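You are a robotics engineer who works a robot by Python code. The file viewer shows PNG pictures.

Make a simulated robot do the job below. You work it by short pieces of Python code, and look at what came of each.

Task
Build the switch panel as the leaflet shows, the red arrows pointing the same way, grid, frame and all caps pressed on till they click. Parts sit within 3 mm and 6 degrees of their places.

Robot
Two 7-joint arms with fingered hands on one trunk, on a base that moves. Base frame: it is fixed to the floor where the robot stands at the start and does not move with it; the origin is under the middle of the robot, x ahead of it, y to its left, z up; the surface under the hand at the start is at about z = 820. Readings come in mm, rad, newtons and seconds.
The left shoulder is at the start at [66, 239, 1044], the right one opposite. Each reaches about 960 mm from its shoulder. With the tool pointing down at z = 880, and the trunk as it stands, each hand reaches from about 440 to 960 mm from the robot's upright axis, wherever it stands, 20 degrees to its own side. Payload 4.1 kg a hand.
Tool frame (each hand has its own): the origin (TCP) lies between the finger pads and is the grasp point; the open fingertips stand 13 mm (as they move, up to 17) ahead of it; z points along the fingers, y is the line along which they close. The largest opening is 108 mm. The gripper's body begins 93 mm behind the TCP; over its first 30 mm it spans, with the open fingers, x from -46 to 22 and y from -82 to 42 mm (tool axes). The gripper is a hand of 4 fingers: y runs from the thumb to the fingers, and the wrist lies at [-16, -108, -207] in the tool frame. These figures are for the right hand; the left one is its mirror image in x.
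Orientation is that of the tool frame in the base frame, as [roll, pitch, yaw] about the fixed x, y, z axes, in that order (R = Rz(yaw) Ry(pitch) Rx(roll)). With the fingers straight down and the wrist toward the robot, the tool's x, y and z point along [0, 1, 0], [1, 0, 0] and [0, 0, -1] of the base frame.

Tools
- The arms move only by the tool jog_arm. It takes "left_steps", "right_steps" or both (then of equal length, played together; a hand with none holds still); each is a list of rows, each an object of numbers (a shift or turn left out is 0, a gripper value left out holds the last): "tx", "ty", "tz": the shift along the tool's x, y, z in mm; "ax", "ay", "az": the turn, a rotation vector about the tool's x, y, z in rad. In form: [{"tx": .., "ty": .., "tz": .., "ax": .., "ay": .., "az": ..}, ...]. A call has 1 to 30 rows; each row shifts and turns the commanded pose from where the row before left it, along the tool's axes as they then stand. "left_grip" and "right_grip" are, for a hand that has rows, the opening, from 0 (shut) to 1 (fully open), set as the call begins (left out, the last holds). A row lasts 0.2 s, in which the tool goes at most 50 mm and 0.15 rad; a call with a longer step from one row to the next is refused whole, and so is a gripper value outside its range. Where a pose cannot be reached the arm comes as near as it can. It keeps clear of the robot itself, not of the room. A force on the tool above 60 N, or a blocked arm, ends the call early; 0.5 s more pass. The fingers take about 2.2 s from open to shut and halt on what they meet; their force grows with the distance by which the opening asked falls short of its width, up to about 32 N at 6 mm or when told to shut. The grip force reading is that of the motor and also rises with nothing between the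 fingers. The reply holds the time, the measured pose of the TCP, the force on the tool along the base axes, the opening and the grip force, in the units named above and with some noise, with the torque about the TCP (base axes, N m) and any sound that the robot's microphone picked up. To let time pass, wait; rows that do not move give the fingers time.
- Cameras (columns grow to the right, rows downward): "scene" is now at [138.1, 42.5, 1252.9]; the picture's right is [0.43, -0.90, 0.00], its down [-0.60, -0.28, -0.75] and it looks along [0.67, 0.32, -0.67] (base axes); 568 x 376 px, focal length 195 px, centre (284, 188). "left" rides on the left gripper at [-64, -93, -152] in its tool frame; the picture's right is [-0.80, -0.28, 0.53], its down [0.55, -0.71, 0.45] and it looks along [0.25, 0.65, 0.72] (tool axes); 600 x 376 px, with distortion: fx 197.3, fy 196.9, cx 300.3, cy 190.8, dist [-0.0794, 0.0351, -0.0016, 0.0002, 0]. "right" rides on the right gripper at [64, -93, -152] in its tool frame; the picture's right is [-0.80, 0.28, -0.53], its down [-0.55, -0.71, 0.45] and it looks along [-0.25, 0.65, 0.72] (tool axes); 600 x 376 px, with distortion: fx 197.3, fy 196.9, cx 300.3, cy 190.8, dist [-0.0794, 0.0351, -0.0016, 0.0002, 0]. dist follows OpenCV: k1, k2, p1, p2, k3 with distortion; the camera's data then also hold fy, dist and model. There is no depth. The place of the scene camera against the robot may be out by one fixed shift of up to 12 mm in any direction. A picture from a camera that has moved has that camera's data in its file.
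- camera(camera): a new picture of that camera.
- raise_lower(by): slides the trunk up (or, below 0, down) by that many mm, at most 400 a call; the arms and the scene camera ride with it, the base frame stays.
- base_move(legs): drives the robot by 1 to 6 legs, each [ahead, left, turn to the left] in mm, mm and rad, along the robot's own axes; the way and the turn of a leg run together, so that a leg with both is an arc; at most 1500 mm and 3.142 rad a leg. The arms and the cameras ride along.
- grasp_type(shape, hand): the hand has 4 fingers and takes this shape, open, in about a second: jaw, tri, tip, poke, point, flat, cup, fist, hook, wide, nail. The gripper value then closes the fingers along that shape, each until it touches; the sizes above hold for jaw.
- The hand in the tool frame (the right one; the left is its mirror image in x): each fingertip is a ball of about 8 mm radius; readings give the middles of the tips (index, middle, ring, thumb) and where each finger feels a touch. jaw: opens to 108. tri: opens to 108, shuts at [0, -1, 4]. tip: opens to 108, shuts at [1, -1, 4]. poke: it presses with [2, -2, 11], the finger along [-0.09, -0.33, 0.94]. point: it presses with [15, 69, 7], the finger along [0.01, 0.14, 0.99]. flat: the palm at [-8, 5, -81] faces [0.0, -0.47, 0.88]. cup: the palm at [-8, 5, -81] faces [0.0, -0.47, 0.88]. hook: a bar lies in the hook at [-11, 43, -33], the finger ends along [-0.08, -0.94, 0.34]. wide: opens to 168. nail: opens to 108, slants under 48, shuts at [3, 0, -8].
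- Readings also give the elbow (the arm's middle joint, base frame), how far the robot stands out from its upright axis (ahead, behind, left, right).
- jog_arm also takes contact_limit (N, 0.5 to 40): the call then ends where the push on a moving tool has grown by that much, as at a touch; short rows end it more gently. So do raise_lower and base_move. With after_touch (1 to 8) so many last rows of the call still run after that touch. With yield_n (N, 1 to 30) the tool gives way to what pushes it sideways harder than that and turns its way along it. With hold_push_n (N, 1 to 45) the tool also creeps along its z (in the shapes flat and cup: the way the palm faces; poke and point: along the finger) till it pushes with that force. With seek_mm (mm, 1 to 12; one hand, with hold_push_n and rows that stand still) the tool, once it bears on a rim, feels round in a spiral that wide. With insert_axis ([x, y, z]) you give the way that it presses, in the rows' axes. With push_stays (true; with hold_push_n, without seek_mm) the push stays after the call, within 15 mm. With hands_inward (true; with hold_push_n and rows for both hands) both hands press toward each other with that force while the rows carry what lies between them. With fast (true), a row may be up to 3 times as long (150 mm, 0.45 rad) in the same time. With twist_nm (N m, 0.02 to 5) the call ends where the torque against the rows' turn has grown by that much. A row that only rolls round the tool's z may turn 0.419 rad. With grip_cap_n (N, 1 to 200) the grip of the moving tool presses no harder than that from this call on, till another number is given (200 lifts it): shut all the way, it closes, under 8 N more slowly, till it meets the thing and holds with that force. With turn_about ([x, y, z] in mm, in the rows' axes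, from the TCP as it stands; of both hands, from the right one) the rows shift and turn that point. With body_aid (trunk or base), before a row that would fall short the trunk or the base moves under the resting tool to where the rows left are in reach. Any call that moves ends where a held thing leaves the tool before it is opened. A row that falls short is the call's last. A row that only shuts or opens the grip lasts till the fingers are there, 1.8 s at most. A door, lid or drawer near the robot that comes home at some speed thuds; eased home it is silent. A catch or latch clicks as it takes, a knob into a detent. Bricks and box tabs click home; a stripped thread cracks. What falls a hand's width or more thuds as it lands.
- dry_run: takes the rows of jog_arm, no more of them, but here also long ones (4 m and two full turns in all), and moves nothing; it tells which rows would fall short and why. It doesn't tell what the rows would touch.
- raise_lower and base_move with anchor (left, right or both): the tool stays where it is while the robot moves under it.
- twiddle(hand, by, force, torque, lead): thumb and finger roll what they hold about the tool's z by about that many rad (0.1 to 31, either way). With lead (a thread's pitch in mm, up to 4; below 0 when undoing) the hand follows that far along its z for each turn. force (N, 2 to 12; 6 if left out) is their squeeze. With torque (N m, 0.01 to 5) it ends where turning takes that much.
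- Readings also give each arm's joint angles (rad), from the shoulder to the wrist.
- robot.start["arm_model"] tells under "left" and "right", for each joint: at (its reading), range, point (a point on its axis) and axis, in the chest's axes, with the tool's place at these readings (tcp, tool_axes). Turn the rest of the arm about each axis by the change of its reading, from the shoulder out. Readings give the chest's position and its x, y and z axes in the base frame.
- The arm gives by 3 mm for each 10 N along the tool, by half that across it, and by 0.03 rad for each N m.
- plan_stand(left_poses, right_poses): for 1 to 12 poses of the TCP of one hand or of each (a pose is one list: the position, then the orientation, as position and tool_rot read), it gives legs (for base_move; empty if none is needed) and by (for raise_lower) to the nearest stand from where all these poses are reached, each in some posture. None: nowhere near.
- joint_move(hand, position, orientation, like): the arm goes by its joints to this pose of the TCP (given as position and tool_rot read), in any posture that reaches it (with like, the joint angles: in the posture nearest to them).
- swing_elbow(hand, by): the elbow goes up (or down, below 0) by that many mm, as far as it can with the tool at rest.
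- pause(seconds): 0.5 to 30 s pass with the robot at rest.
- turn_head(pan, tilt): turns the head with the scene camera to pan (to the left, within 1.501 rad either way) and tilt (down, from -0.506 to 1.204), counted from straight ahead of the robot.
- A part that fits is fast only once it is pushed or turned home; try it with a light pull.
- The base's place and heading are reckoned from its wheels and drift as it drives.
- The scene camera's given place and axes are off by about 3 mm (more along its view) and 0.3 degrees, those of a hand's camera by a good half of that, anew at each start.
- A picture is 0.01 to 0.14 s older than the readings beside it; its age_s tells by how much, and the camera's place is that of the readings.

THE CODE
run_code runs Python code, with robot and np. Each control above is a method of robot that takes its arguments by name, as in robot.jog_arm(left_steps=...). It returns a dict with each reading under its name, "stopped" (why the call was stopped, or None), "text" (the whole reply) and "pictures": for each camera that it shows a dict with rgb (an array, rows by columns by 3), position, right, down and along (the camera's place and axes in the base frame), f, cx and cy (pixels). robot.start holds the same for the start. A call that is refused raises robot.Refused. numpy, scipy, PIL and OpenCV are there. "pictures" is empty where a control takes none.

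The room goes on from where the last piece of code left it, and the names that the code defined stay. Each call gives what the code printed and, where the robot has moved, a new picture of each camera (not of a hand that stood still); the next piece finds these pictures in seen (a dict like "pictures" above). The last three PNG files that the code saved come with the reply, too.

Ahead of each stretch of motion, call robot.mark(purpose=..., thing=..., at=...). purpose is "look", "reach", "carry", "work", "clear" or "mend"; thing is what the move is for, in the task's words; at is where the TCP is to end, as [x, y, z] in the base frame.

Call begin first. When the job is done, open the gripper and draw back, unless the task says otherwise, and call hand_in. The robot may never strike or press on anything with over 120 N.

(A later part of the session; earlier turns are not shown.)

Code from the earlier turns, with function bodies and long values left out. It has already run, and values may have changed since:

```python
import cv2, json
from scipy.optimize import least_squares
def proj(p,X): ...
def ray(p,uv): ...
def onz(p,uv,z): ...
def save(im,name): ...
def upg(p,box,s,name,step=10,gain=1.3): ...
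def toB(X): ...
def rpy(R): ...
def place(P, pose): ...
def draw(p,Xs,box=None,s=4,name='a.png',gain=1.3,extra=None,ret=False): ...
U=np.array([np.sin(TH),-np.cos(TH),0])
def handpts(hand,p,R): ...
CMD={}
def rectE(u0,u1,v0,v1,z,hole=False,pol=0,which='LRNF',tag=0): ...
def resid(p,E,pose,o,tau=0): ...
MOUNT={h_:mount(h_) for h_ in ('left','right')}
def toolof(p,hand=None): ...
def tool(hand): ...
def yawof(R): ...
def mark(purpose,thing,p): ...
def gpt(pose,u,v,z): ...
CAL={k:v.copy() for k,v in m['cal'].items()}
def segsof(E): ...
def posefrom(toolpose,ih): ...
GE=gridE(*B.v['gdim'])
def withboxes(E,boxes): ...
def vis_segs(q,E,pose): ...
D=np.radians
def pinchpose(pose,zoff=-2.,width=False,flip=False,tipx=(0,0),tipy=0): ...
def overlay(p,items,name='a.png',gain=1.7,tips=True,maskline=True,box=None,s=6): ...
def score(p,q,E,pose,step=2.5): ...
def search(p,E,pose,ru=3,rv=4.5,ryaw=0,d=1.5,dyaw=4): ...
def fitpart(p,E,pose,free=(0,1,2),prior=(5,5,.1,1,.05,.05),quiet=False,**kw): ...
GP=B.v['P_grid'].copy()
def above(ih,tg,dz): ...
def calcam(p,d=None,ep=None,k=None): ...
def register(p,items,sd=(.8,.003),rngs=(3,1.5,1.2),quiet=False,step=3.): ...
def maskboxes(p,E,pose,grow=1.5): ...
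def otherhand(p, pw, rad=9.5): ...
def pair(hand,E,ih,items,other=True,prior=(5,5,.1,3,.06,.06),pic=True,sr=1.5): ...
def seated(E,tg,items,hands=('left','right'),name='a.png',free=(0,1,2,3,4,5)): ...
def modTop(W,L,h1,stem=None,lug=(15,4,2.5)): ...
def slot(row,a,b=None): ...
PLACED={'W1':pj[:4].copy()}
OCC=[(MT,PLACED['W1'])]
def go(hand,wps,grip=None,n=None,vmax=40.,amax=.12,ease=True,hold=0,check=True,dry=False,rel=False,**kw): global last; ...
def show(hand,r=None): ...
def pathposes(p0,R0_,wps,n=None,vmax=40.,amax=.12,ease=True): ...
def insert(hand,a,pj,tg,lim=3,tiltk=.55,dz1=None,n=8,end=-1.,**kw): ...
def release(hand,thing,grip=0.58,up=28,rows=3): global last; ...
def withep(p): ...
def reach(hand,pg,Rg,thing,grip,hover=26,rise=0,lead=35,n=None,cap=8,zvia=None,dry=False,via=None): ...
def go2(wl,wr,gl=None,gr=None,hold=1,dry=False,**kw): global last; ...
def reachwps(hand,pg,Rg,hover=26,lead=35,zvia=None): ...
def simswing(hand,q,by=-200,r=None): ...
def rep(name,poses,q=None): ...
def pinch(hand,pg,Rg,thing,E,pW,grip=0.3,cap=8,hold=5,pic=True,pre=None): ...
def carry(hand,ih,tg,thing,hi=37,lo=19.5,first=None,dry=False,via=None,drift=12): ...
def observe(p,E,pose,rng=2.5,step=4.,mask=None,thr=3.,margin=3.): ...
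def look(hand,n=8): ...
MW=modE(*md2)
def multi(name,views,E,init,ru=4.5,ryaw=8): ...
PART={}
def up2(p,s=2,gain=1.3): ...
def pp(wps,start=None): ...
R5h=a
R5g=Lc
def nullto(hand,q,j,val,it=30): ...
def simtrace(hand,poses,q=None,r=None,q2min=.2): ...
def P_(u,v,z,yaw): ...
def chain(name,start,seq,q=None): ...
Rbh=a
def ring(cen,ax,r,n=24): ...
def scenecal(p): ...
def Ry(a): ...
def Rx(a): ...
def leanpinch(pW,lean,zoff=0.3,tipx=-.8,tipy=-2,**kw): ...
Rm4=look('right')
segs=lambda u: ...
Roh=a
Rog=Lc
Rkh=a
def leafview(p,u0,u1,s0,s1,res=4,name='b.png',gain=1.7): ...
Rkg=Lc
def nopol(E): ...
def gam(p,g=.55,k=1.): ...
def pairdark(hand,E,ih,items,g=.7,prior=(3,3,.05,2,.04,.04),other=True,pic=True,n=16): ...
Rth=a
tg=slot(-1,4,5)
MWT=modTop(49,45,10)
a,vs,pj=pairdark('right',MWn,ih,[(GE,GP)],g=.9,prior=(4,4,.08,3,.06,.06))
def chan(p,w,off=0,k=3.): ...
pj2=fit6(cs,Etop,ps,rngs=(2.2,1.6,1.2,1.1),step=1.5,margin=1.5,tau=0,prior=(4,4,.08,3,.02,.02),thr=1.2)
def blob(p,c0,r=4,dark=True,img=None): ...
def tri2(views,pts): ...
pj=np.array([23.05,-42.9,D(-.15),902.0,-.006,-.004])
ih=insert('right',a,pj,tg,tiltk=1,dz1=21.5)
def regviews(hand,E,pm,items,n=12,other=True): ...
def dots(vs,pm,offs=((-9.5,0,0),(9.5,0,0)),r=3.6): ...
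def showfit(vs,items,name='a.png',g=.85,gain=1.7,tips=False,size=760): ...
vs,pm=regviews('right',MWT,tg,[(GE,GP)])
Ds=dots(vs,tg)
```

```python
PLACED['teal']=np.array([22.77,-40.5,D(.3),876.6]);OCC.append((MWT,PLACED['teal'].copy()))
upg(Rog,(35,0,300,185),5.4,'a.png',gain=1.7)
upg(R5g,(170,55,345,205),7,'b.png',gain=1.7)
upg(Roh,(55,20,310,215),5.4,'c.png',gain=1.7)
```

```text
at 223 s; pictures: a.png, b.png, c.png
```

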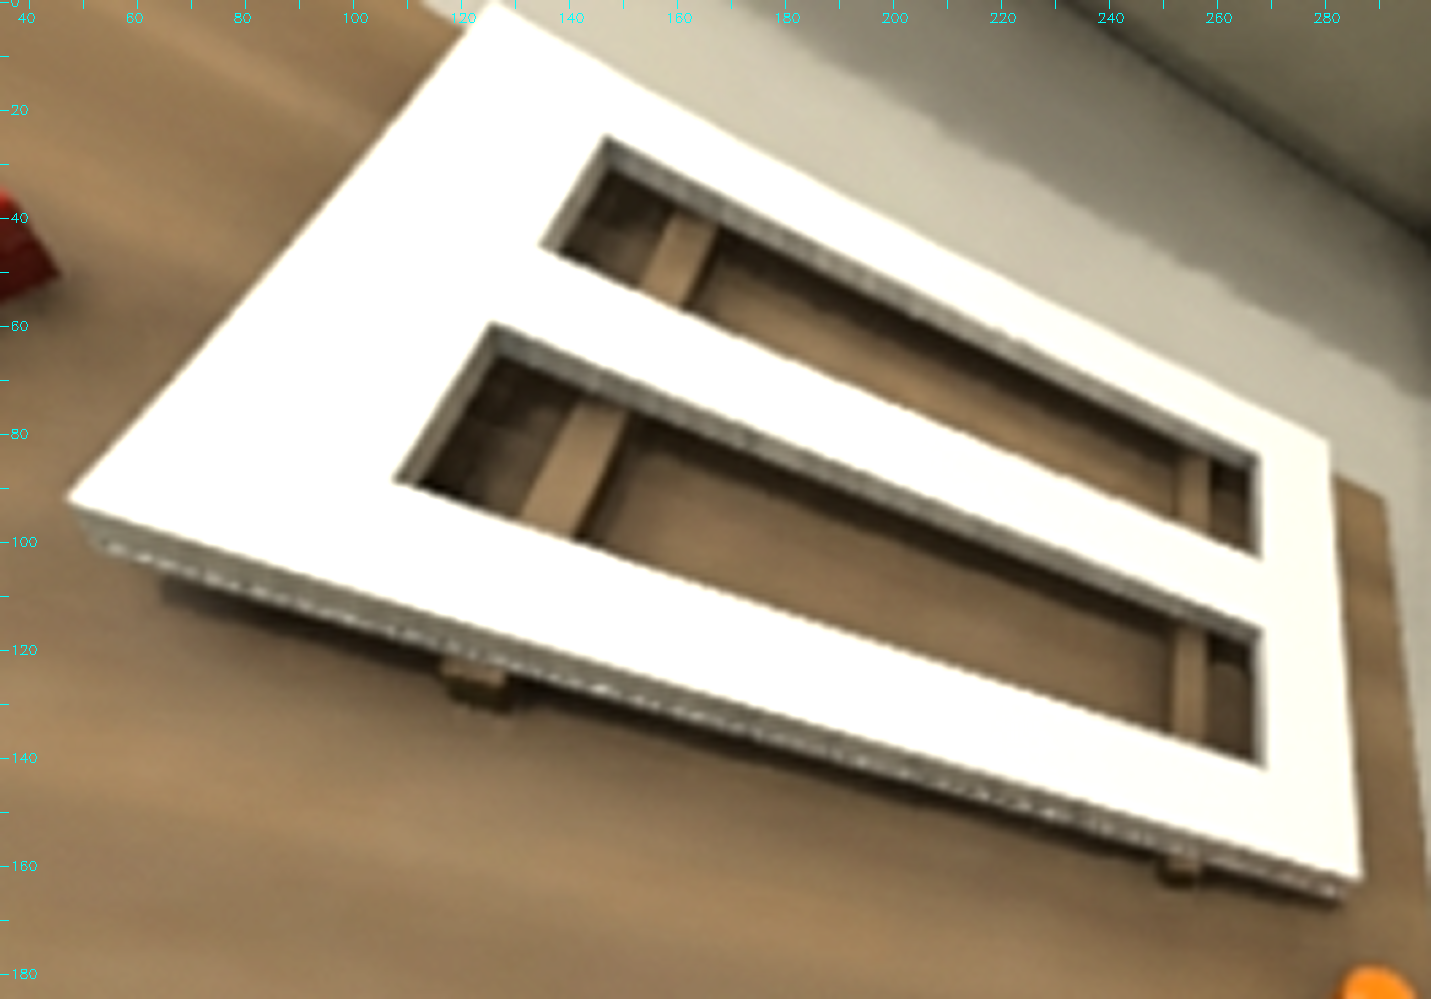

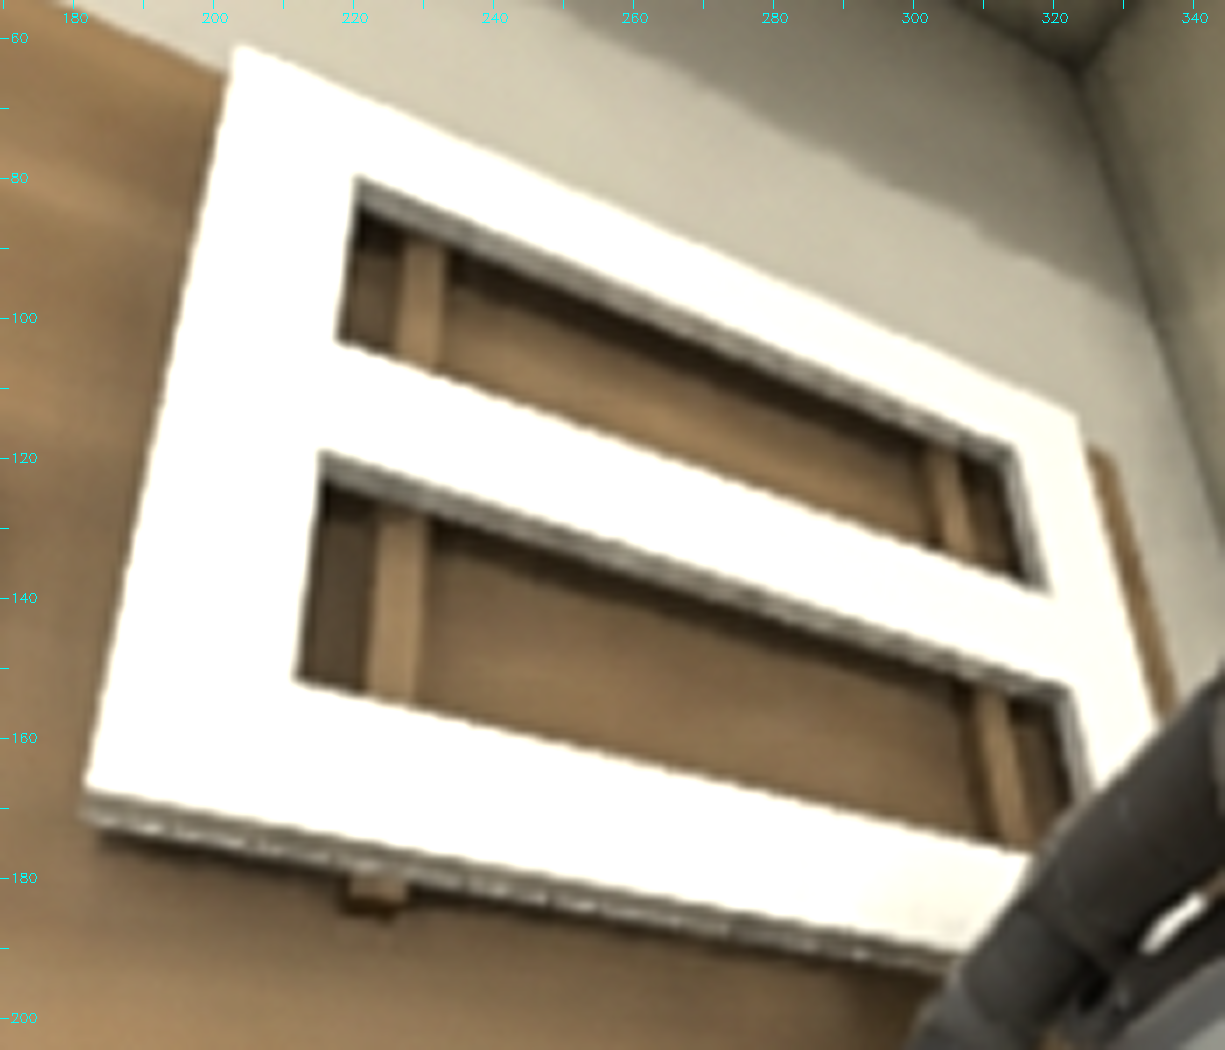

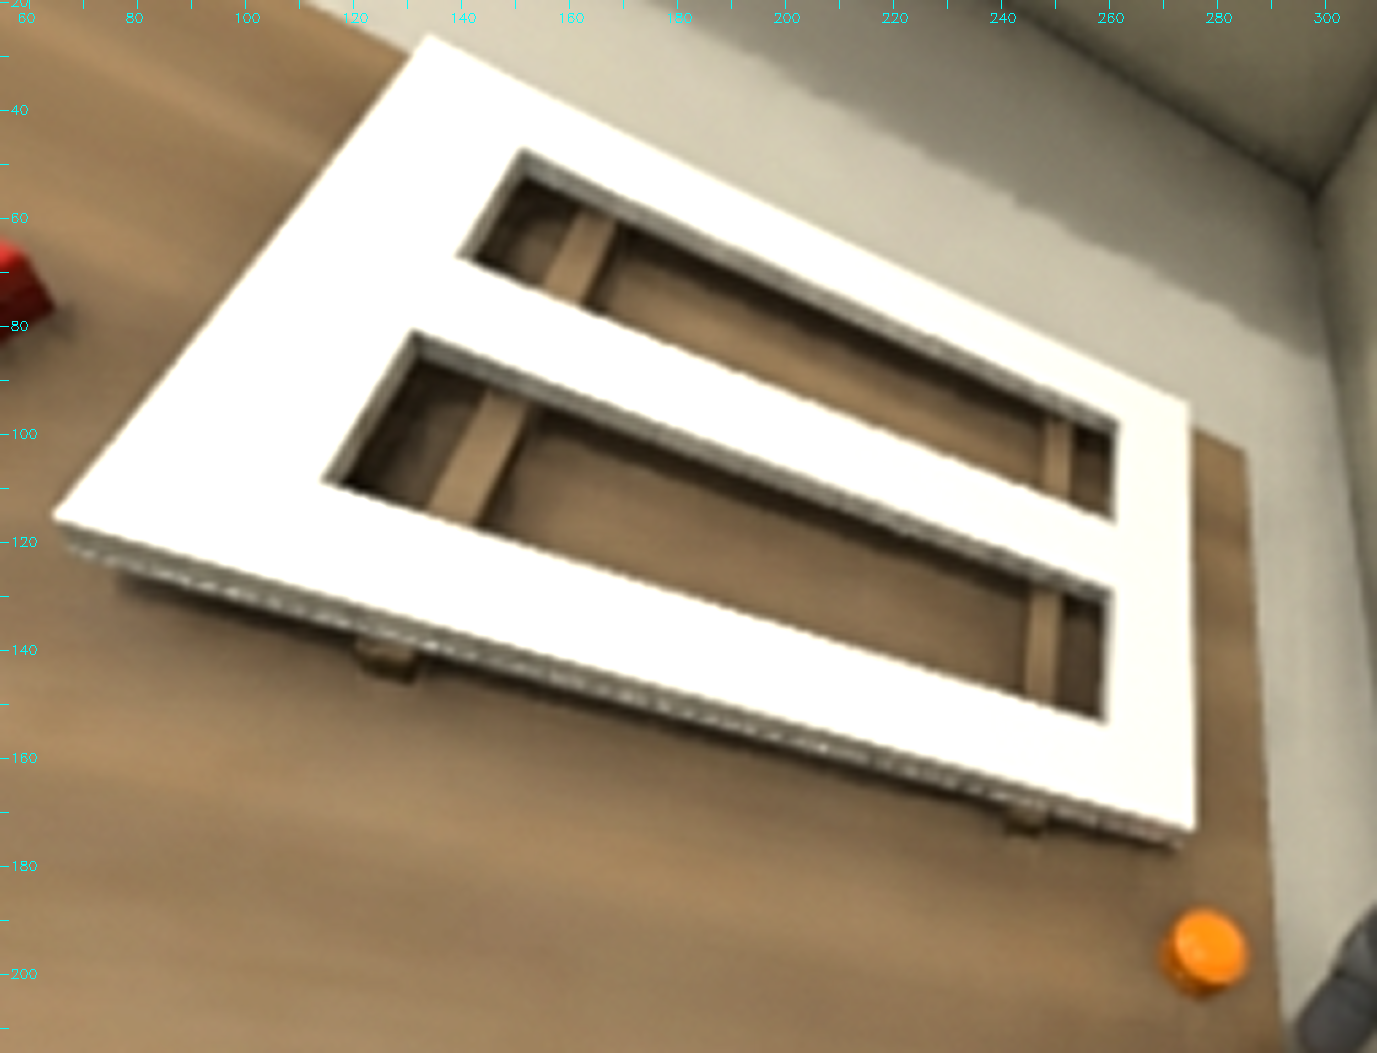

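```python
def frameE(W=196,L=166,wu=75.7,v0=12.8,v1=59.2,pol=1):
    return rectE(-W/2,W/2,-L/2,L/2,0,pol=pol)+rectE(-wu,wu,v0,v1,0,hole=True,pol=pol)+rectE(-wu,wu,-v1,-v0,0,hole=True,pol=pol)
q_=calcam(Roh)
for px in ((64.5,114.8),(133.5,25.5),(274.5,94),(275.8,173)): print(toB(onz(q_,px,850)))
q_=calcam(R5g)
for px in ((181.5,167),(203,60.5),(323,113.5)): print(toB(onz(q_,px,850)))
```

```text
[[250.49  27.47 850.  ]]
[[250.27 191.74 850.  ]]
[[444.77 191.88 850.  ]]
[[444.57  26.9  850.  ]]
[[249.58  27.06 850.  ]]
[[249.46 191.53 850.  ]]
[[445.33 192.73 850.  ]]
at 223 s; pictures: none, as the robot has not moved
```

```python
FV=[R5h,R5g,Roh,Rog,Rbh,Rm4,Rth]
for p in FV: p['occ']=[]
x=np.array([347.5,109.4,0,850,196,166,75.7,12.8,59.2]);dd=np.zeros((len(FV),6));pr=np.r_[[.8]*3,[.003]*3]
for rg in (3,2,1.3,1.2):
    OB=[observe(calcam(p,CAL['right']+d),frameE(*x[4:]),np.r_[x[:4],0,0],rg,step=4,mask=p['mask']) for p,d in zip(FV,dd)]
    def f(y,raw=False):
        x_=y[:9];d_=y[9:].reshape(-1,6);E=frameE(*x_[4:])
        r=np.concatenate([resid(calcam(p,CAL['right']+d),E,np.r_[x_[:4],0,0],o,0) for p,d,o in zip(FV,d_,OB)])
        if raw: return r
        r=r/.25;return np.r_[.4*r/(1+(r/1.5)**2)**.35,(d_/pr).ravel(),(x_[4]+x_[5]-362)/.5]
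    y=least_squares(f,np.r_[x,dd.ravel()],x_scale=np.r_[1,1,.01,1,1,1,1,1,1,np.tile(pr,len(FV))]).x;x=y[:9];dd=y[9:].reshape(-1,6)
    print(x,np.median(np.abs(f(y,True))),[len(o['idx']) for o in OB])
FP=x[:4].copy();FE=frameE(*x[4:]);FD=x[4:].copy()
q_=calcam(Rog,CAL['right']+dd[3])
side=lambda z:np.array([[gpt(FP,-98,-83,z),gpt(FP,98,-83,z)]])
win=lambda z:np.array([[gpt(FP,-75,-FD[3],z),gpt(FP,75,-FD[3],z)]])
draw(q_,[place(segsof(FE),FP) if False else vis_segs(q_,withboxes(FE,[(-1,1,-1,1,-1,0)]),FP),np.concatenate([side(-5),win(-5)]),np.concatenate([side(-10),win(-10)])],box=(35,40,235,160),s=7,gain=1.7)
```

```text
[347.52 110.41  -0.   849.15 195.98 166.13  75.28  12.91  59.11] 0.08546724348822562 [332, 319, 370, 366, 291, 166, 178]
[347.52 110.42  -0.   849.16 195.98 166.13  75.28  12.91  59.11] 0.08764525460019104 [332, 320, 370, 367, 294, 167, 178]
[347.53 110.42  -0.   849.16 195.98 166.13  75.28  12.91  59.11] 0.08657682431305719 [332, 320, 369, 363, 292, 167, 178]
[347.54 110.42  -0.   849.17 195.99 166.13  75.29  12.91  59.11] 0.0867094405994421 [332, 320, 363, 363, 292, 167, 178]
at 223 s; pictures: a.png
```

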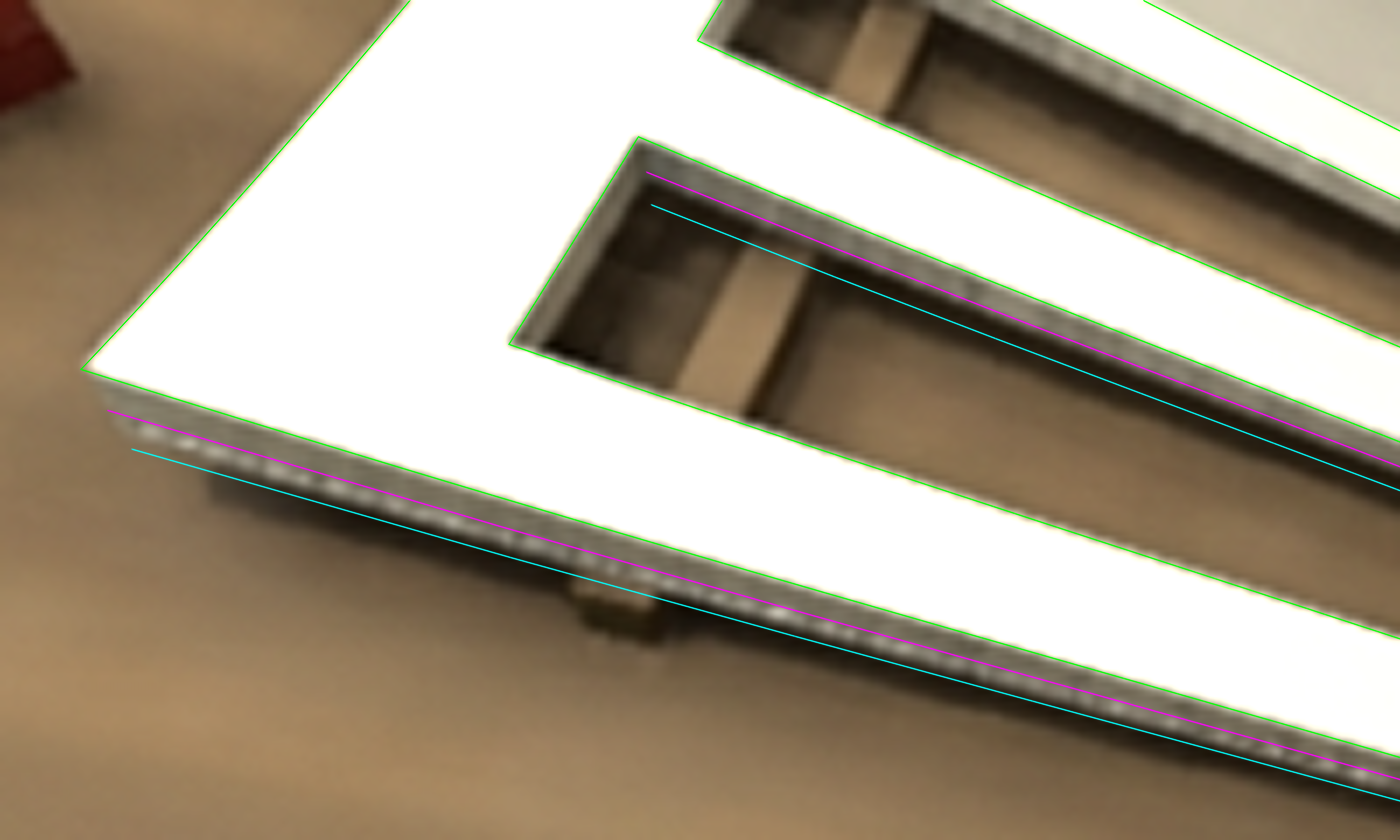

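```python
st=CMD['right'];print(np.degrees(FP[2]))
print([(np.round(e[0],1).tolist()) for e in GE][:12])
for W_ in (P_(190,-30,935,10),P_(200,0,935,15),P_(215,20,930,20)):
  for lean in (0,14):
    W2=(W_[0],W_[1]@Ry(D(lean)))
    chain('frame',st,[[(st[0]+[0,0,6]+10*U,st[1],25),W2],[P_(330,100,900,0),P_(347.5,110.4,875,0)],[P_(347.5,110.4,850,0)]])
    chain('frame sw',st,[[(st[0]+[0,0,6]+10*U,st[1],25),W2],-50,[P_(330,100,900,0),P_(347.5,110.4,875,0)],[P_(347.5,110.4,850,0)],[P_(347.5,110.4,900,0),P_(0,0,910,0)]])
```

```text
-0.06132079295848814
[[[-98.0, -83.0, 0.0], [-98.0, 83.0, 0.0]], [[98.0, -83.0, 0.0], [98.0, 83.0, 0.0]], [[-98.0, -83.0, 0.0], [98.0, -83.0, 0.0]], [[-98.0, 83.0, 0.0], [98.0, 83.0, 0.0]], [[-73.0, 15.4, 0.0], [-73.0, 56.6, 0.0]], [[-52.0, 15.4, 0.0], [-52.0, 56.6, 0.0]], [[-73.0, 15.4, 0.0], [-52.0, 15.4, 0.0]], [[-73.0, 56.6, 0.0], [-52.0, 56.6, 0.0]], [[-48.0, 15.4, 0.0], [-48.0, 56.6, 0.0]], [[-27.0, 15.4, 0.0], [-27.0, 56.6, 0.0]], [[-48.0, 15.4, 0.0], [-27.0, 15.4, 0.0]], [[-48.0, 56.6, 0.0], [-27.0, 56.6, 0.0]]]
== frame
   to [190. -30. 935.] max u 475.0 end [ 475. -305.  988.] err 0.0 lim 0.20 [ 0.43  0.61 -0.75  2.31  0.28 -1.66  0.91]
   to [348. 110. 875.] max u 513.0 end [ 513. -299. 1021.] err 0.0 lim 0.24 [ 0.45  0.72 -0.56  1.8   0.44 -1.25  0.74]
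   to [348. 110. 850.] max u 507.0 end [ 507. -304. 1013.] err 0.0 lim 0.76 [ 0.43  0.7  -0.58  1.75  0.41 -1.2   0.74]
== frame sw
   to [190. -30. 935.] max u 475.0 end [ 475. -305.  988.] err 0.0 lim 0.20 [ 0.43  0.61 -0.75  2.31  0.28 -1.66  0.91]
   swing -50 [ 401. -336.  936.] [ 0.32  0.37 -0.56  2.28  0.16 -1.75  0.63]
   to [348. 110. 875.] max u 450.0 end [ 450. -308.  972.] err 0.0 lim 0.27 [ 0.39  0.51 -0.32  1.77  0.33 -1.37  0.5 ]
   to [348. 110. 850.] max u 446.0 end [ 446. -315.  966.] err 0.0 lim 0.70 [ 0.37  0.49 -0.34  1.73  0.31 -1.31  0.49]
   to [  0.   0. 910.] max u 454.0 end [ 306. -223.  986.] err 0.0 lim 0.23 [ 0.68  0.2  -1.03  1.9   0.08 -1.78  1.24]
== frame
   to [190. -30. 935.] max u 493.0 end [ 493. -338.  982.] err 0.0 lim 0.20 [ 0.33  0.64 -0.59  2.31  0.46 -1.46  0.92]
   to [348. 110. 875.] max u 513.0 end [ 513. -299. 1021.] err 0.0 lim 0.24 [ 0.45  0.73 -0.56  1.8   0.44 -1.25  0.74]
   to [348. 110. 850.] max u 507.0 end [ 507. -304. 1013.] err 0.0 lim 0.76 [ 0.43  0.7  -0.58  1.75  0.41 -1.2   0.74]
== frame sw
   to [190. -30. 935.] max u 493.0 end [ 493. -338.  982.] err 0.0 lim 0.20 [ 0.33  0.64 -0.59  2.31  0.46 -1.46  0.92]
   swing -50 [ 413. -361.  931.] [ 0.25  0.39 -0.41  2.3   0.39 -1.62  0.66]
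   to [348. 110. 875.] max u 455.0 end [ 455. -307.  974.] err 0.0 lim 0.26 [ 0.39  0.52 -0.34  1.78  0.34 -1.36  0.51]
   to [348. 110. 850.] max u 450.0 end [ 450. -314.  968.] err 0.0 lim 0.71 [ 0.37  0.51 -0.35  1.73  0.31 -1.3   0.51]
   to [  0.   0. 910.] max u 458.0 end [ 306. -223.  986.] err 0.0 lim 0.23 [ 0.68  0.2  -1.03  1.9   0.08 -1.78  1.24]
== frame
   to [200.   0. 935.] max u 488.0 end [ 488. -293. 1005.] err 0.0 lim 0.28 [ 0.46  0.66 -0.71  2.24  0.39 -1.54  0.81]
   to [348. 110. 875.] max u 513.0 end [ 513. -299. 1022.] err 0.0 lim 0.32 [ 0.45  0.73 -0.56  1.8   0.44 -1.25  0.74]
   to [348. 110. 850.] max u 508.0 end [ 508. -304. 1013.] err 0.0 lim 0.76 [ 0.43  0.71 -0.58  1.75  0.41 -1.2   0.74]
== frame sw
   to [200.   0. 935.] max u 488.0 end [ 488. -293. 1005.] err 0.0 lim 0.28 [ 0.46  0.66 -0.71  2.24  0.39 -1.54  0.81]
   swing -50 [ 422. -318.  952.] [ 0.37  0.43 -0.52  2.21  0.29 -1.66  0.57]
   to [348. 110. 875.] max u 455.0 end [ 455. -307.  975.] err 0.0 lim 0.34 [ 0.39  0.52 -0.34  1.78  0.34 -1.36  0.52]
   to [348. 110. 850.] max u 451.0 end [ 451. -314.  968.] err 0.0 lim 0.71 [ 0.37  0.51 -0.35  1.73  0.32 -1.3   0.51]
   to [  0.   0. 910.] max u 459.0 end [ 306. -223.  986.] err 0.0 lim 0.23 [ 0.68  0.2  -1.03  1.9   0.08 -1.78  1.24]
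== frame
   to [200.   0. 935.] max u 503.0 end [ 503. -320. 1000.] err 0.0 lim 0.28 [ 0.38  0.68 -0.56  2.22  0.6  -1.37  0.8 ]
   to [348. 110. 875.] max u 513.0 end [ 513. -299. 1022.] err 0.0 lim 0.33 [ 0.45  0.73 -0.56  1.8   0.44 -1.25  0.74]
   to [348. 110. 850.] max u 507.0 end [ 507. -304. 1013.] err 0.0 lim 0.76 [ 0.43  0.7  -0.58  1.75  0.41 -1.2   0.74]
== frame sw
   to [200.   0. 935.] max u 503.0 end [ 503. -320. 1000.] err 0.0 lim 0.28 [ 0.38  0.68 -0.56  2.22  0.6  -1.37  0.8 ]
   swing -50 [ 433. -337.  949.] [ 0.31  0.45 -0.38  2.21  0.53 -1.54  0.59]
   to [348. 110. 875.] max u 459.0 end [ 459. -307.  977.] err 0.0 lim 0.35 [ 0.4   0.54 -0.35  1.78  0.35 -1.36  0.53]
   to [348. 110. 850.] max u 455.0 end [ 455. -314.  971.] err 0.0 lim 0.71 [ 0.38  0.52 -0.37  1.73  0.32 -1.29  0.53]
   to [  0.   0. 910.] max u 463.0 end [ 306. -223.  986.] err 0.0 lim 0.23 [ 0.68  0.2  -1.03  1.9   0.08 -1.78  1.24]
== frame
   to [215.  20. 930.] max u 505.0 end [ 505. -291. 1020.] err 0.0 lim 0.32 [ 0.48  0.71 -0.68  2.18  0.49 -1.43  0.71]
   to [348. 110. 875.] max u 515.0 end [ 515. -298. 1023.] err 0.0 lim 0.37 [ 0.46  0.73 -0.57  1.8   0.44 -1.25  0.75]
   to [348. 110. 850.] max u 509.0 end [ 509. -304. 1015.] err 0.0 lim 0.76 [ 0.44  0.71 -0.59  1.75  0.41 -1.2   0.75]
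== frame sw
   to [215.  20. 930.] max u 505.0 end [ 505. -291. 1020.] err 0.0 lim 0.32 [ 0.48  0.71 -0.68  2.18  0.49 -1.43  0.71]
   swing -50 [ 447. -311.  968.] [ 0.39  0.51 -0.5   2.16  0.42 -1.56  0.49]
   to [348. 110. 875.] max u 462.0 end [ 462. -307.  979.] err 0.0 lim 0.39 [ 0.4   0.54 -0.36  1.78  0.35 -1.35  0.54]
   to [348. 110. 850.] max u 457.0 end [ 457. -314.  972.] err 0.0 lim 0.72 [ 0.38  0.53 -0.37  1.73  0.33 -1.29  0.54]
   to [  0.   0. 910.] max u 466.0 end [ 306. -223.  986.] err 0.0 lim 0.23 [ 0.68  0.2  -1.03  1.9   0.08 -1.78  1.24]
== frame
   to [215.  20. 930.] max u 517.0 end [ 517. -312. 1017.] err 0.0 lim 0.32 [ 0.41  0.73 -0.55  2.14  0.72 -1.28  0.68]
   to [348. 110. 875.] max u 519.0 end [ 514. -298. 1023.] err 0.0 lim 0.40 [ 0.46  0.73 -0.57  1.8   0.44 -1.25  0.75]
   to [348. 110. 850.] max u 509.0 end [ 509. -304. 1014.] err 0.0 lim 0.76 [ 0.44  0.71 -0.58  1.75  0.41 -1.2   0.75]
== frame sw
   to [215.  20. 930.] max u 517.0 end [ 517. -312. 1017.] err 0.0 lim 0.32 [ 0.41  0.73 -0.55  2.14  0.72 -1.28  0.68]
   swing -50 [ 457. -324.  966.] [ 0.35  0.52 -0.36  2.13  0.66 -1.46  0.5 ]
   to [348. 110. 875.] max u 466.0 end [ 466. -306.  982.] err 0.0 lim 0.42 [ 0.4   0.56 -0.37  1.78  0.36 -1.34  0.56]
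   to [348. 110. 850.] max u 461.0 end [ 461. -313.  975.] err 0.0 lim 0.72 [ 0.38  0.54 -0.39  1.74  0.33 -1.29  0.55]
   to [  0.   0. 910.] max u 470.0 end [ 306. -223.  986.] err 0.0 lim 0.23 [ 0.68  0.2  -1.03  1.9   0.08 -1.78  1.24]
at 223 s; pictures: none, as the robot has not moved
```

```python
def camat(hand,P):
    t_,M=MOUNT[hand];p=dict(vs[0] if vs[0]['hand']==hand else vs[1]);p.pop('d',None);R=P[1];Rc_=R@M
    p['position']=P[0]+R@t_;p['right'],p['down'],p['along']=Rc_.T;return p
tgd=slot(-1,1,2)
print(proj(camat('right',tool('right')),gpt(tgd,0,0,0)),proj(vs[0],gpt(tgd,0,0,0)))
def cloud(h_,P):
    wr_=P[0]+P[1]@np.array([16 if h_=='left' else -16,-108,-207.]);return np.vstack([handpts(h_,*P),wr_,wr_+[0,0,30]])
LP=P_(tgd[0],tgd[1],900,0)
for W_ in (P_(150,-20,935,5),P_(165,0,940,0),P_(165,20,945,0),P_(175,10,950,-5),P_(160,-30,950,0),P_(180,30,950,-5)):
    q,E,em,lm=simtrace('right',pathposes(*st,[(st[0]+[0,0,6]+10*U,st[1],25),W_]))
    q2,e2=simswing('right',q,-70);q3,E3,_,_=simtrace('right',pathposes(*W_,[P_(330,100,900,0),P_(347.5,110.4,875,0)]),q2)
    c_=camat('right',W_)
    print(toB(W_[0]),round(np.degrees(yawof(W_[1]))),'elb',E[:,0].max().round(),'lim %.2f'%lm,'after',e2.round(),'frame',E3[:,0].max().round(),'px',proj(c_,np.array([gpt(tgd,0,0,10),gpt(GP,-98,-83,0),gpt(GP,-98,83,0)])).round().tolist(),'apart',np.linalg.norm(cloud('left',LP)[:,None]-cloud('right',W_)[None],axis=2).min().round())
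```

```text
[214.2  214.42] [214.2  214.42]
[150. -20. 935.] 5 elb 428.0 lim 0.26 after [ 257. -356.  911.] frame 422.0 px [[83.0, 134.0], [-107.0, 127.0], [152.0, 79.0]] apart 48.0
[165.   0. 940.] 0 elb 426.0 lim 0.23 after [ 256. -340.  916.] frame 421.0 px [[-1.0, 150.0], [-545.0, 148.0], [103.0, 80.0]] apart 68.0
[165.  20. 945.] 0 elb 422.0 lim 0.25 after [ 254. -324.  924.] frame 420.0 px [[-52.0, 170.0], [-965.0, 201.0], [86.0, 89.0]] apart 84.0
[175.  10. 950.] -5 elb 419.0 lim 0.18 after [ 256. -327.  922.] frame 424.0 px [[-97.0, 179.0], [-1415.0, 273.0], [55.0, 86.0]] apart 86.0
[160. -30. 950.] 0 elb 422.0 lim 0.15 after [ 258. -352.  912.] frame 425.0 px [[67.0, 143.0], [-144.0, 145.0], [131.0, 82.0]] apart 54.0
[180.  30. 950.] -5 elb 421.0 lim 0.22 after [ 258. -314.  928.] frame 419.0 px [[-251.0, 204.0], [-3508.0, 528.0], [23.0, 89.0]] apart 103.0
at 223 s; pictures: none, as the robot has not moved
```

```python
for nm,pic in (('Rkh',Rkh),('Rkg',Rkg)):
    pic['occ']=[];print(nm,end=' ');p2=fitpart(pic,MW,PART['dial'],ru=3,rv=3)
pW=PART['dial'].copy()
pg,Rg=pinchpose(pW,zoff=0.8,tipx=(1.7,0),tipy=-1.5)
WR=P_(160,-30,950,0)
wl=reachwps('left',pg,Rg,zvia=52,lead=35);wr=[(st[0]+[0,0,8]+14*U,st[1],25),(WR[0]-8*U,WR[1]),(WR[0],WR[1],2.)]
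go2(wl,wr,dry=True)
mark('reach','dial module',pg)
go2(wl,wr,gl=0.58)
a=look('left');pW2=fitpart(a,MW,pW,ru=3,rv=3)[:4];overlay(a,[(MW,pW2)],gain=1.4);Ldh=a
```

```text
Rkh fit u -35.93 v 177.65 yaw 8.71 deg z 857.50 tilt 0.0 0.0 mrad | n 190 med 0.13 sd [0.08 0.07 0.24 0.   0.   0.  ]
Rkg fit u -36.17 v 176.83 yaw 8.82 deg z 857.50 tilt 0.0 0.0 mrad | n 218 med 0.19 sd [0.07 0.07 0.23 0.   0.   0.  ]
left sim: err 0.0 limit margin 0.33 q [ 0.74  0.23 -0.68  1.42  0.12 -1.44  0.97] elbow [-223. -198. 1010.] hand[R,L,shelf,table,leaf] [468. 256. 164.   7.  23.] elb [763. 173. 417. 160. 488.] rows 13
right sim: err 0.0 limit margin 0.14 q [ 0.48  0.47 -0.79  2.28  0.16 -1.86  1.04] elbow [ 422. -281.  974.] hand[R,L,shelf,table,leaf] [329. 519. 210.  23. 221.] elb [118. 895. 509. 182. 538.] rows 13
hands apart 88
left sim: err 0.0 limit margin 0.33 q [ 0.74  0.23 -0.68  1.42  0.12 -1.44  0.97] elbow [-223. -198. 1010.] hand[R,L,shelf,table,leaf] [468. 256. 164.   7.  23.] elb [763. 173. 417. 160. 488.] rows 13
right sim: err 0.0 limit margin 0.14 q [ 0.48  0.47 -0.79  2.28  0.16 -1.86  1.04] elbow [ 422. -281.  974.] hand[R,L,shelf,table,leaf] [329. 519. 210.  23. 221.] elb [118. 895. 509. 182. 538.] rows 13
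hands apart 88
left t 226.9 | B [-31.74 177.23 884.36] yaw 8.12 lean [ 2. -1.] F [-1.2 -0.   1. ] Tq [-0.07 -0.02  0.  ] w 60.3 gf 0.1
    q [0.723, 0.22, -0.667, 1.429, 0.105, -1.442, 0.958] elb [-225. -201. 1007.] tips [[0.6, 39.2, 4.2], [4.5, -39.6, 2.9]]
    meas-cmd [ 1.59 -2.23  0.06] [ 1. -2.  4.]
right t 226.9 | B [161.05 -30.73 950.64] yaw 0.13 lean [-6. -8.] F [-0.5  0.9 -0.3] Tq [ 0.   -0.02  0.02] w 51.7 gf 0.2
    q [0.475, 0.466, -0.782, 2.286, 0.157, -1.855, 1.035] elb [ 418. -285.  974.] tips [[-0.7, 31.9, 3.7], [-2.7, -33.9, 3.7]]
    meas-cmd [ 1.05 -0.73  0.64] [ 8.  6. -2.]
fit u -34.73 v 175.29 yaw 9.15 deg z 857.50 tilt 0.0 0.0 mrad | n 162 med 0.23 sd [0.1  0.09 0.3  0.   0.   0.  ]
at 227 s; pictures: scene, right, left, a.png
```

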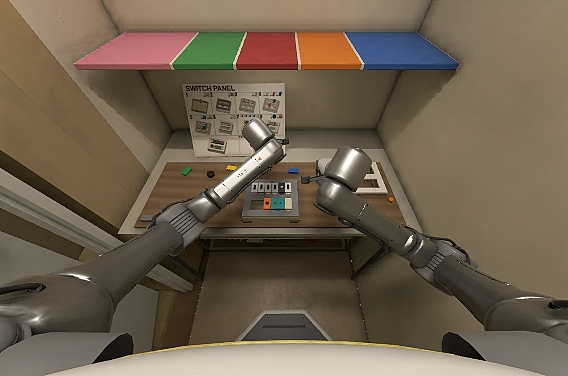

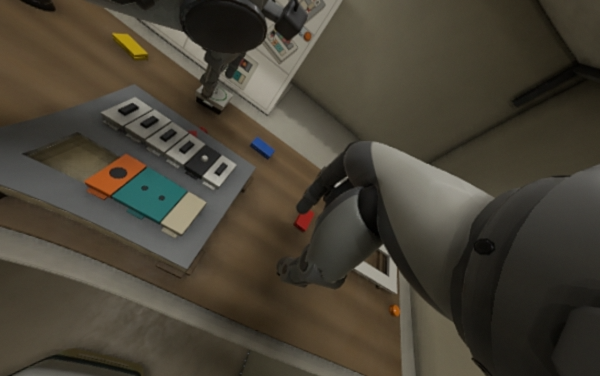

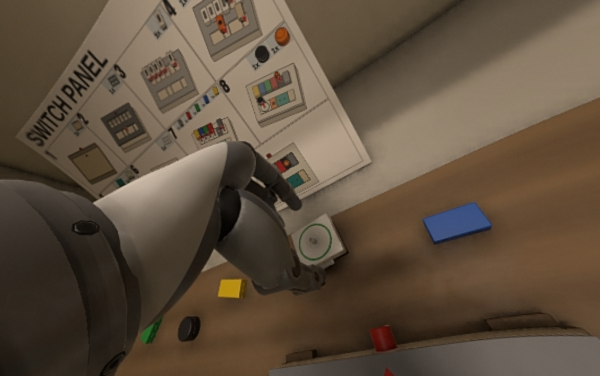

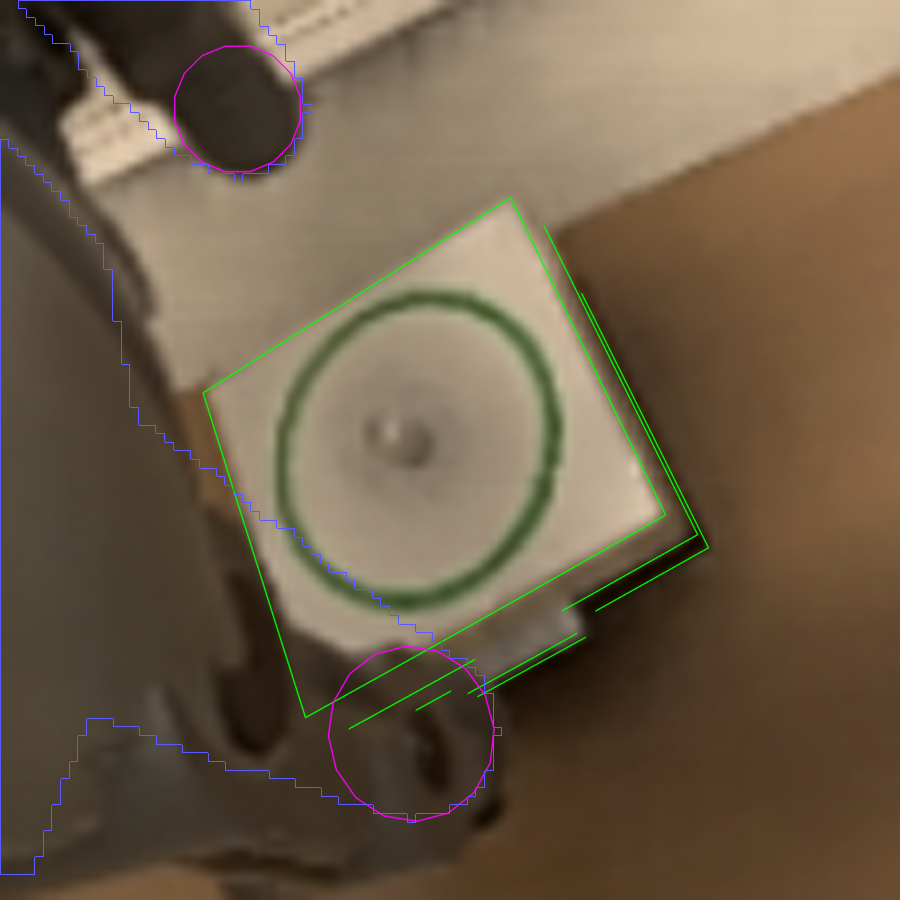

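```python
Rw1=look('right',16)
pW=pW2
pg,Rg=pinchpose(pW,zoff=0.8,tipx=(1.7,0),tipy=-1.5)
Lc,ih=pinch('left',pg,Rg,'dial module',MW,pW,grip=0.3);Ldg=Lc
tg=slot(-1,1,2);print(tg,np.degrees(yawof(above(ih,tg,0)[1])))
poses=carry('left',ih,tg,'dial module',first=54,drift=2,dry=True,lo=26.5,hi=39)
print(np.array([np.r_[toB(p),np.degrees(yawof(R))] for p,R in poses]).round())
print(min(np.linalg.norm(cloud('left',P)[:,None]-cloud('right',CMD['right'])[None],axis=2).min() for P in poses))
```

```text
left t 228.5 | B [-32.98 178.16 858.22] yaw 8.94 lean [-5. -3.] F [-0.6  0.1 -0.4] Tq [-0.03  0.    0.  ] w 60.3 gf 0.0
    q [0.705, 0.206, -0.682, 1.375, 0.077, -1.393, 0.979] elb [-222. -208. 1002.] tips [[0.6, 39.2, 4.2], [4.5, -39.6, 2.9]]
    meas-cmd [ 1.97 -1.13 -0.05] [4. 3. 8.]
left t 230.8 | B [-33.46 178.2  861.36] yaw 9.04 lean [-7. -0.] F [-0.8 -0.1  2.8] Tq [0.12 0.03 0.05] w 39.5 gf 7.8
    q [0.705, 0.208, -0.682, 1.377, 0.075, -1.391, 0.979] elb [-219. -210. 1000.] tips [[0.3, 25.5, 2.9], [2.6, -28.6, 3.1]]
   >> left_mean force: [0.31, 0.47, 2.18]
   >> left_touch: [[0.4, 22.6, 6.8], -, -, [2.8, -23.8, 4.6]]
    meas-cmd [ 0.5  -0.52  3.11] [-1.  4.  4.]
fit u -35.28 v 175.86 yaw 8.17 deg z 857.50 tilt 0.0 0.0 mrad | n 131 med 0.15 sd [0.07 0.1  0.27 0.   0.   0.  ]
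in hand [ 2.14 -2.03  3.88]
[-52.33 -40.62  -0.   876.62] 0.8446450941509602
left sim: err 0.0 limit margin 0.19 q [ 0.35  0.33 -0.77  2.19 -0.03 -1.79  0.92] elbow [-284. -327.  934.] hand[R,L,shelf,table,leaf] [467. 438. 154.   0.  16.] elb [757. 286. 418. 157. 488.] rows 13
[[-34. 178. 867.   9.]
 [-34. 177. 887.   9.]
 [-34. 177. 908.   9.]
 [-36. 150. 915.   8.]
 [-39. 112. 917.   6.]
 [-42.  74. 919.   5.]
 [-45.  36. 921.   3.]
 [-47.  -2. 923.   1.]
 [-49. -27. 921.   1.]
 [-50. -39. 917.   1.]
 [-50. -39. 910.   1.]
 [-50. -39. 907.   1.]
 [-50. -39. 907.   1.]]
24.66544665840911
at 231 s; pictures: scene, left, a.png
```

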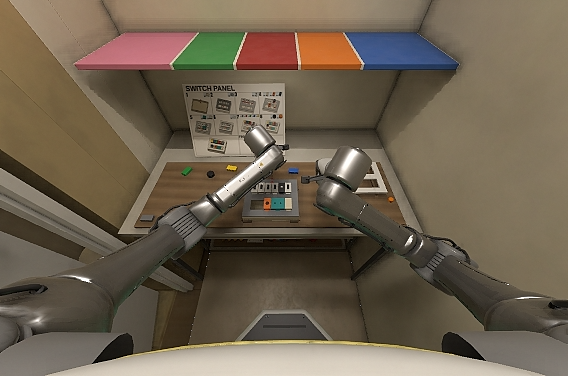

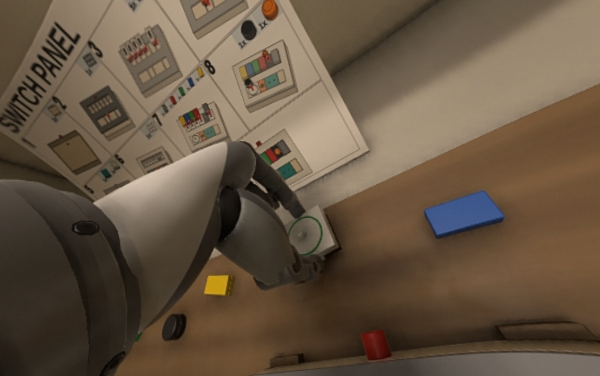

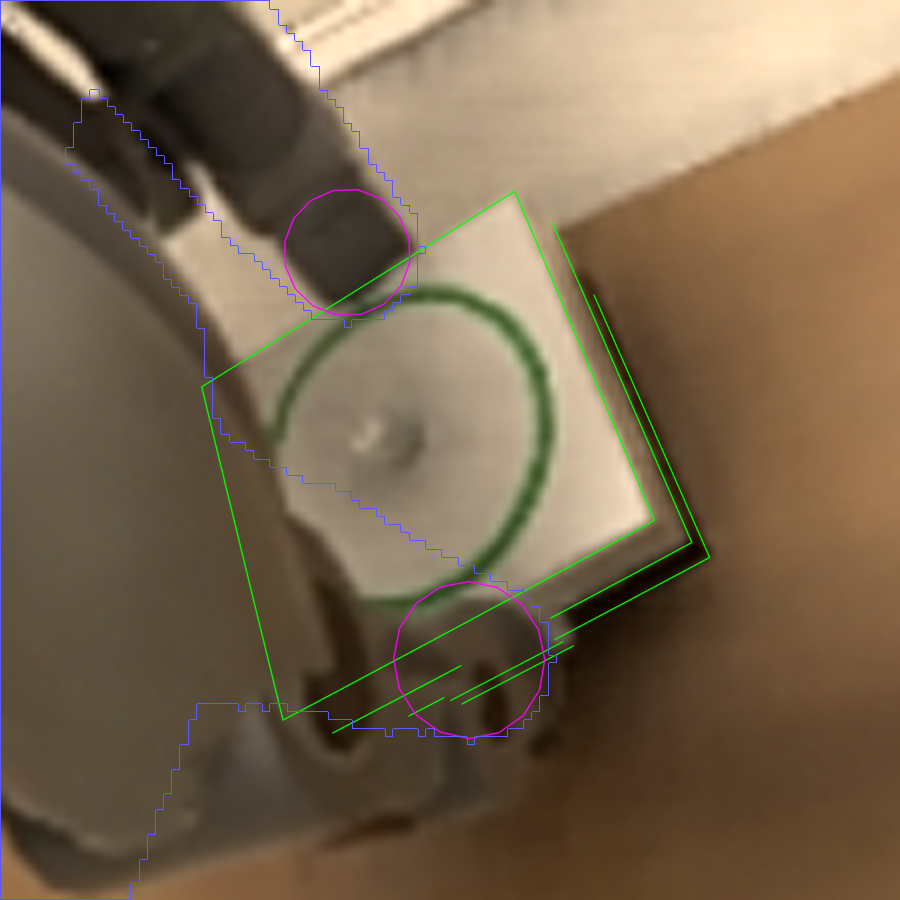

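```python
carry('left',ih,tg,'dial module',first=54,drift=2,lo=26.5,hi=39)
a,vs,pj=pair('left',MW,ih,[(GE,GP)],sr=3);print(tg)
```

```text
left sim: err 0.0 limit margin 0.19 q [ 0.35  0.33 -0.77  2.19 -0.03 -1.79  0.92] elbow [-284. -327.  934.] hand[R,L,shelf,table,leaf] [467. 438. 154.   0.  16.] elb [757. 286. 418. 157. 488.] rows 13
left t 233.6 | B [-50.75 -39.16 905.84] yaw 0.69 lean [-3.  2.] F [ 0.3 -0.4 -0.4] Tq [-0.03 -0.02 -0.02] w 39.3 gf 8.4
    q [0.346, 0.339, -0.782, 2.197, -0.037, -1.782, 0.932] elb [-290. -328.  936.] tips [[-1.1, 26.0, 4.3], [2.6, -28.6, 3.1]]
   >> left_touch: [[-1.3, 22.0, 4.3], -, -, [2.1, -24.4, 3.8]]
    meas-cmd [-0.55 -0.59 -1.14] [-1. -4.  3.]
reg left [-0.21  0.31 -0.36] [-1.08 -1.63 -1.06] n 185 med 0.08
reg right [ 0.05  0.53 -1.48] [ 0.91 -0.23 -0.98] n 172 med 0.06
fit u -52.90 v -42.11 yaw -0.58 deg z 902.57 tilt 23.5 -19.5 mrad | n 297 med 0.20 sd [0.14 0.14 0.19 0.24 3.82 5.43]
[-52.33 -40.62  -0.   876.62]
at 234 s; pictures: scene, left, a.png
```

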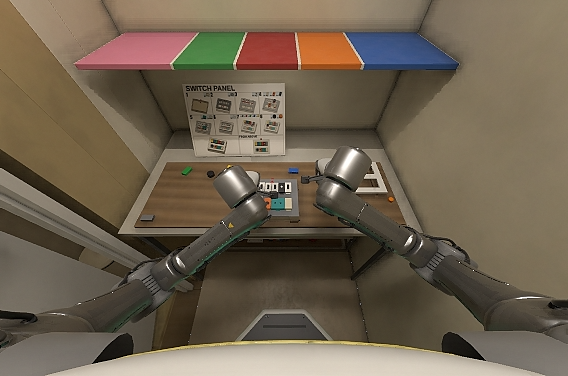

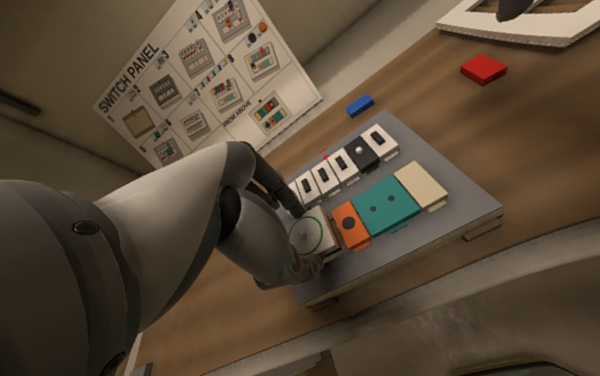

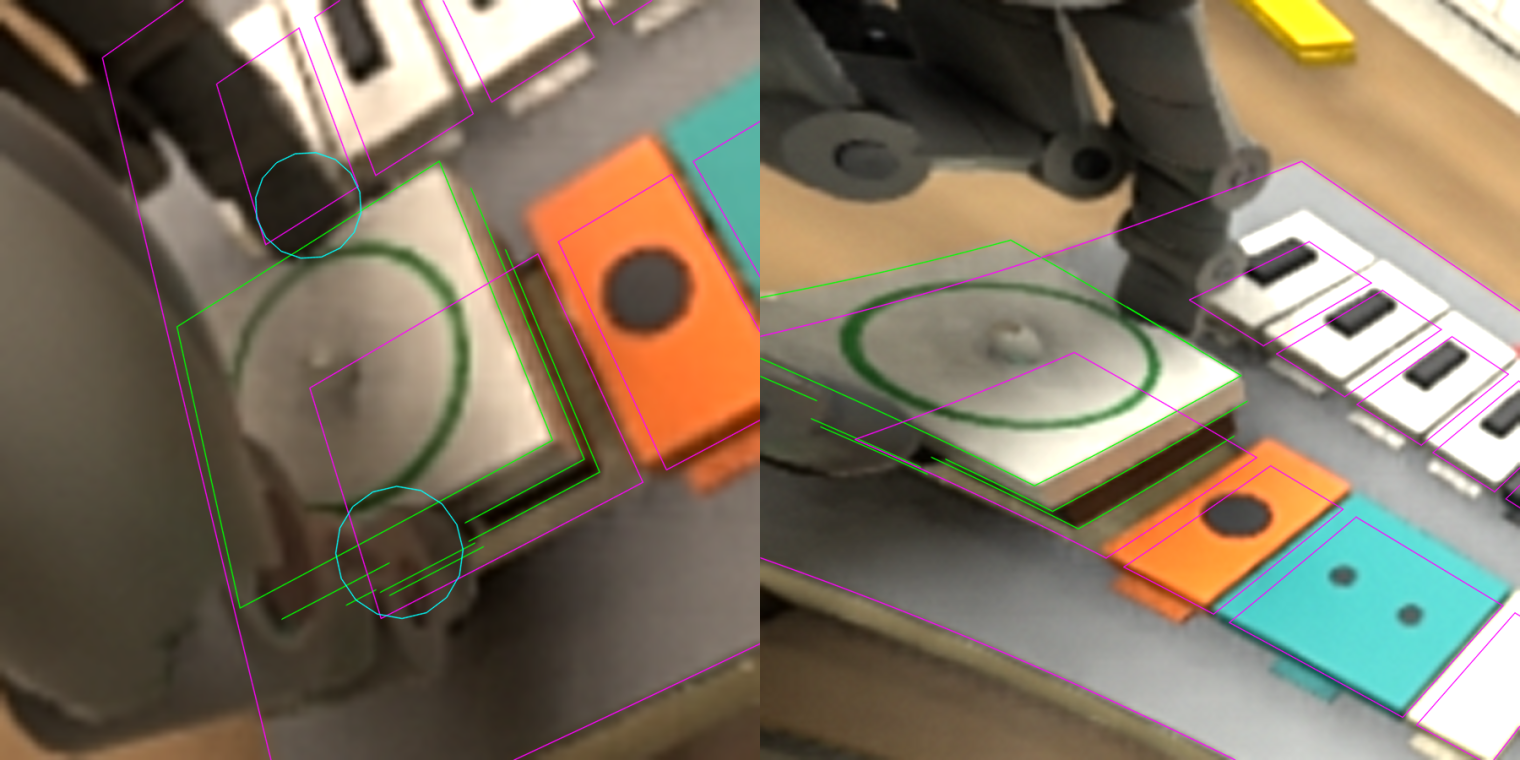

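```python
pj[5]*=.5
ih=insert('left',a,pj,tg,tiltk=.3,dz1=22)
a,vs,pj=pair('left',MWT,ih,[(GE,GP)]);print(tg)
```

```text
left t 236.5 | B [-50.02 -38.38 880.24] yaw 1.22 lean [-13.   8.] F [-0.4 -0.5  2.3] Tq [-0.08 -0.01 -0.02] w 39.6 gf 7.8
    q [0.321, 0.349, -0.817, 2.143, -0.072, -1.71, 0.958] elb [-295. -337.  933.] tips [[0.5, 25.8, 3.4], [2.0, -30.2, 3.1]]
   >> left_touch: [[0.2, 22.4, 5.5], -, -, [1.1, -27.1, 6.5]]
    meas-cmd [-0.04 -0.97  0.78] [ 3. -0.  2.]
reg left [-0.51 -0.46 -0.21] [-0.65 -0.53 -0.69] n 164 med 0.07
reg right [ 0.38  0.48 -1.52] [ 0.78 -1.33 -0.93] n 171 med 0.07
fit u -52.69 v -40.72 yaw 1.23 deg z 877.26 tilt 8.6 -10.7 mrad | n 155 med 0.09 sd [0.19 0.18 0.21 0.35 4.77 5.93]
[-52.33 -40.62  -0.   876.62]
at 237 s; pictures: scene, left, a.png
```

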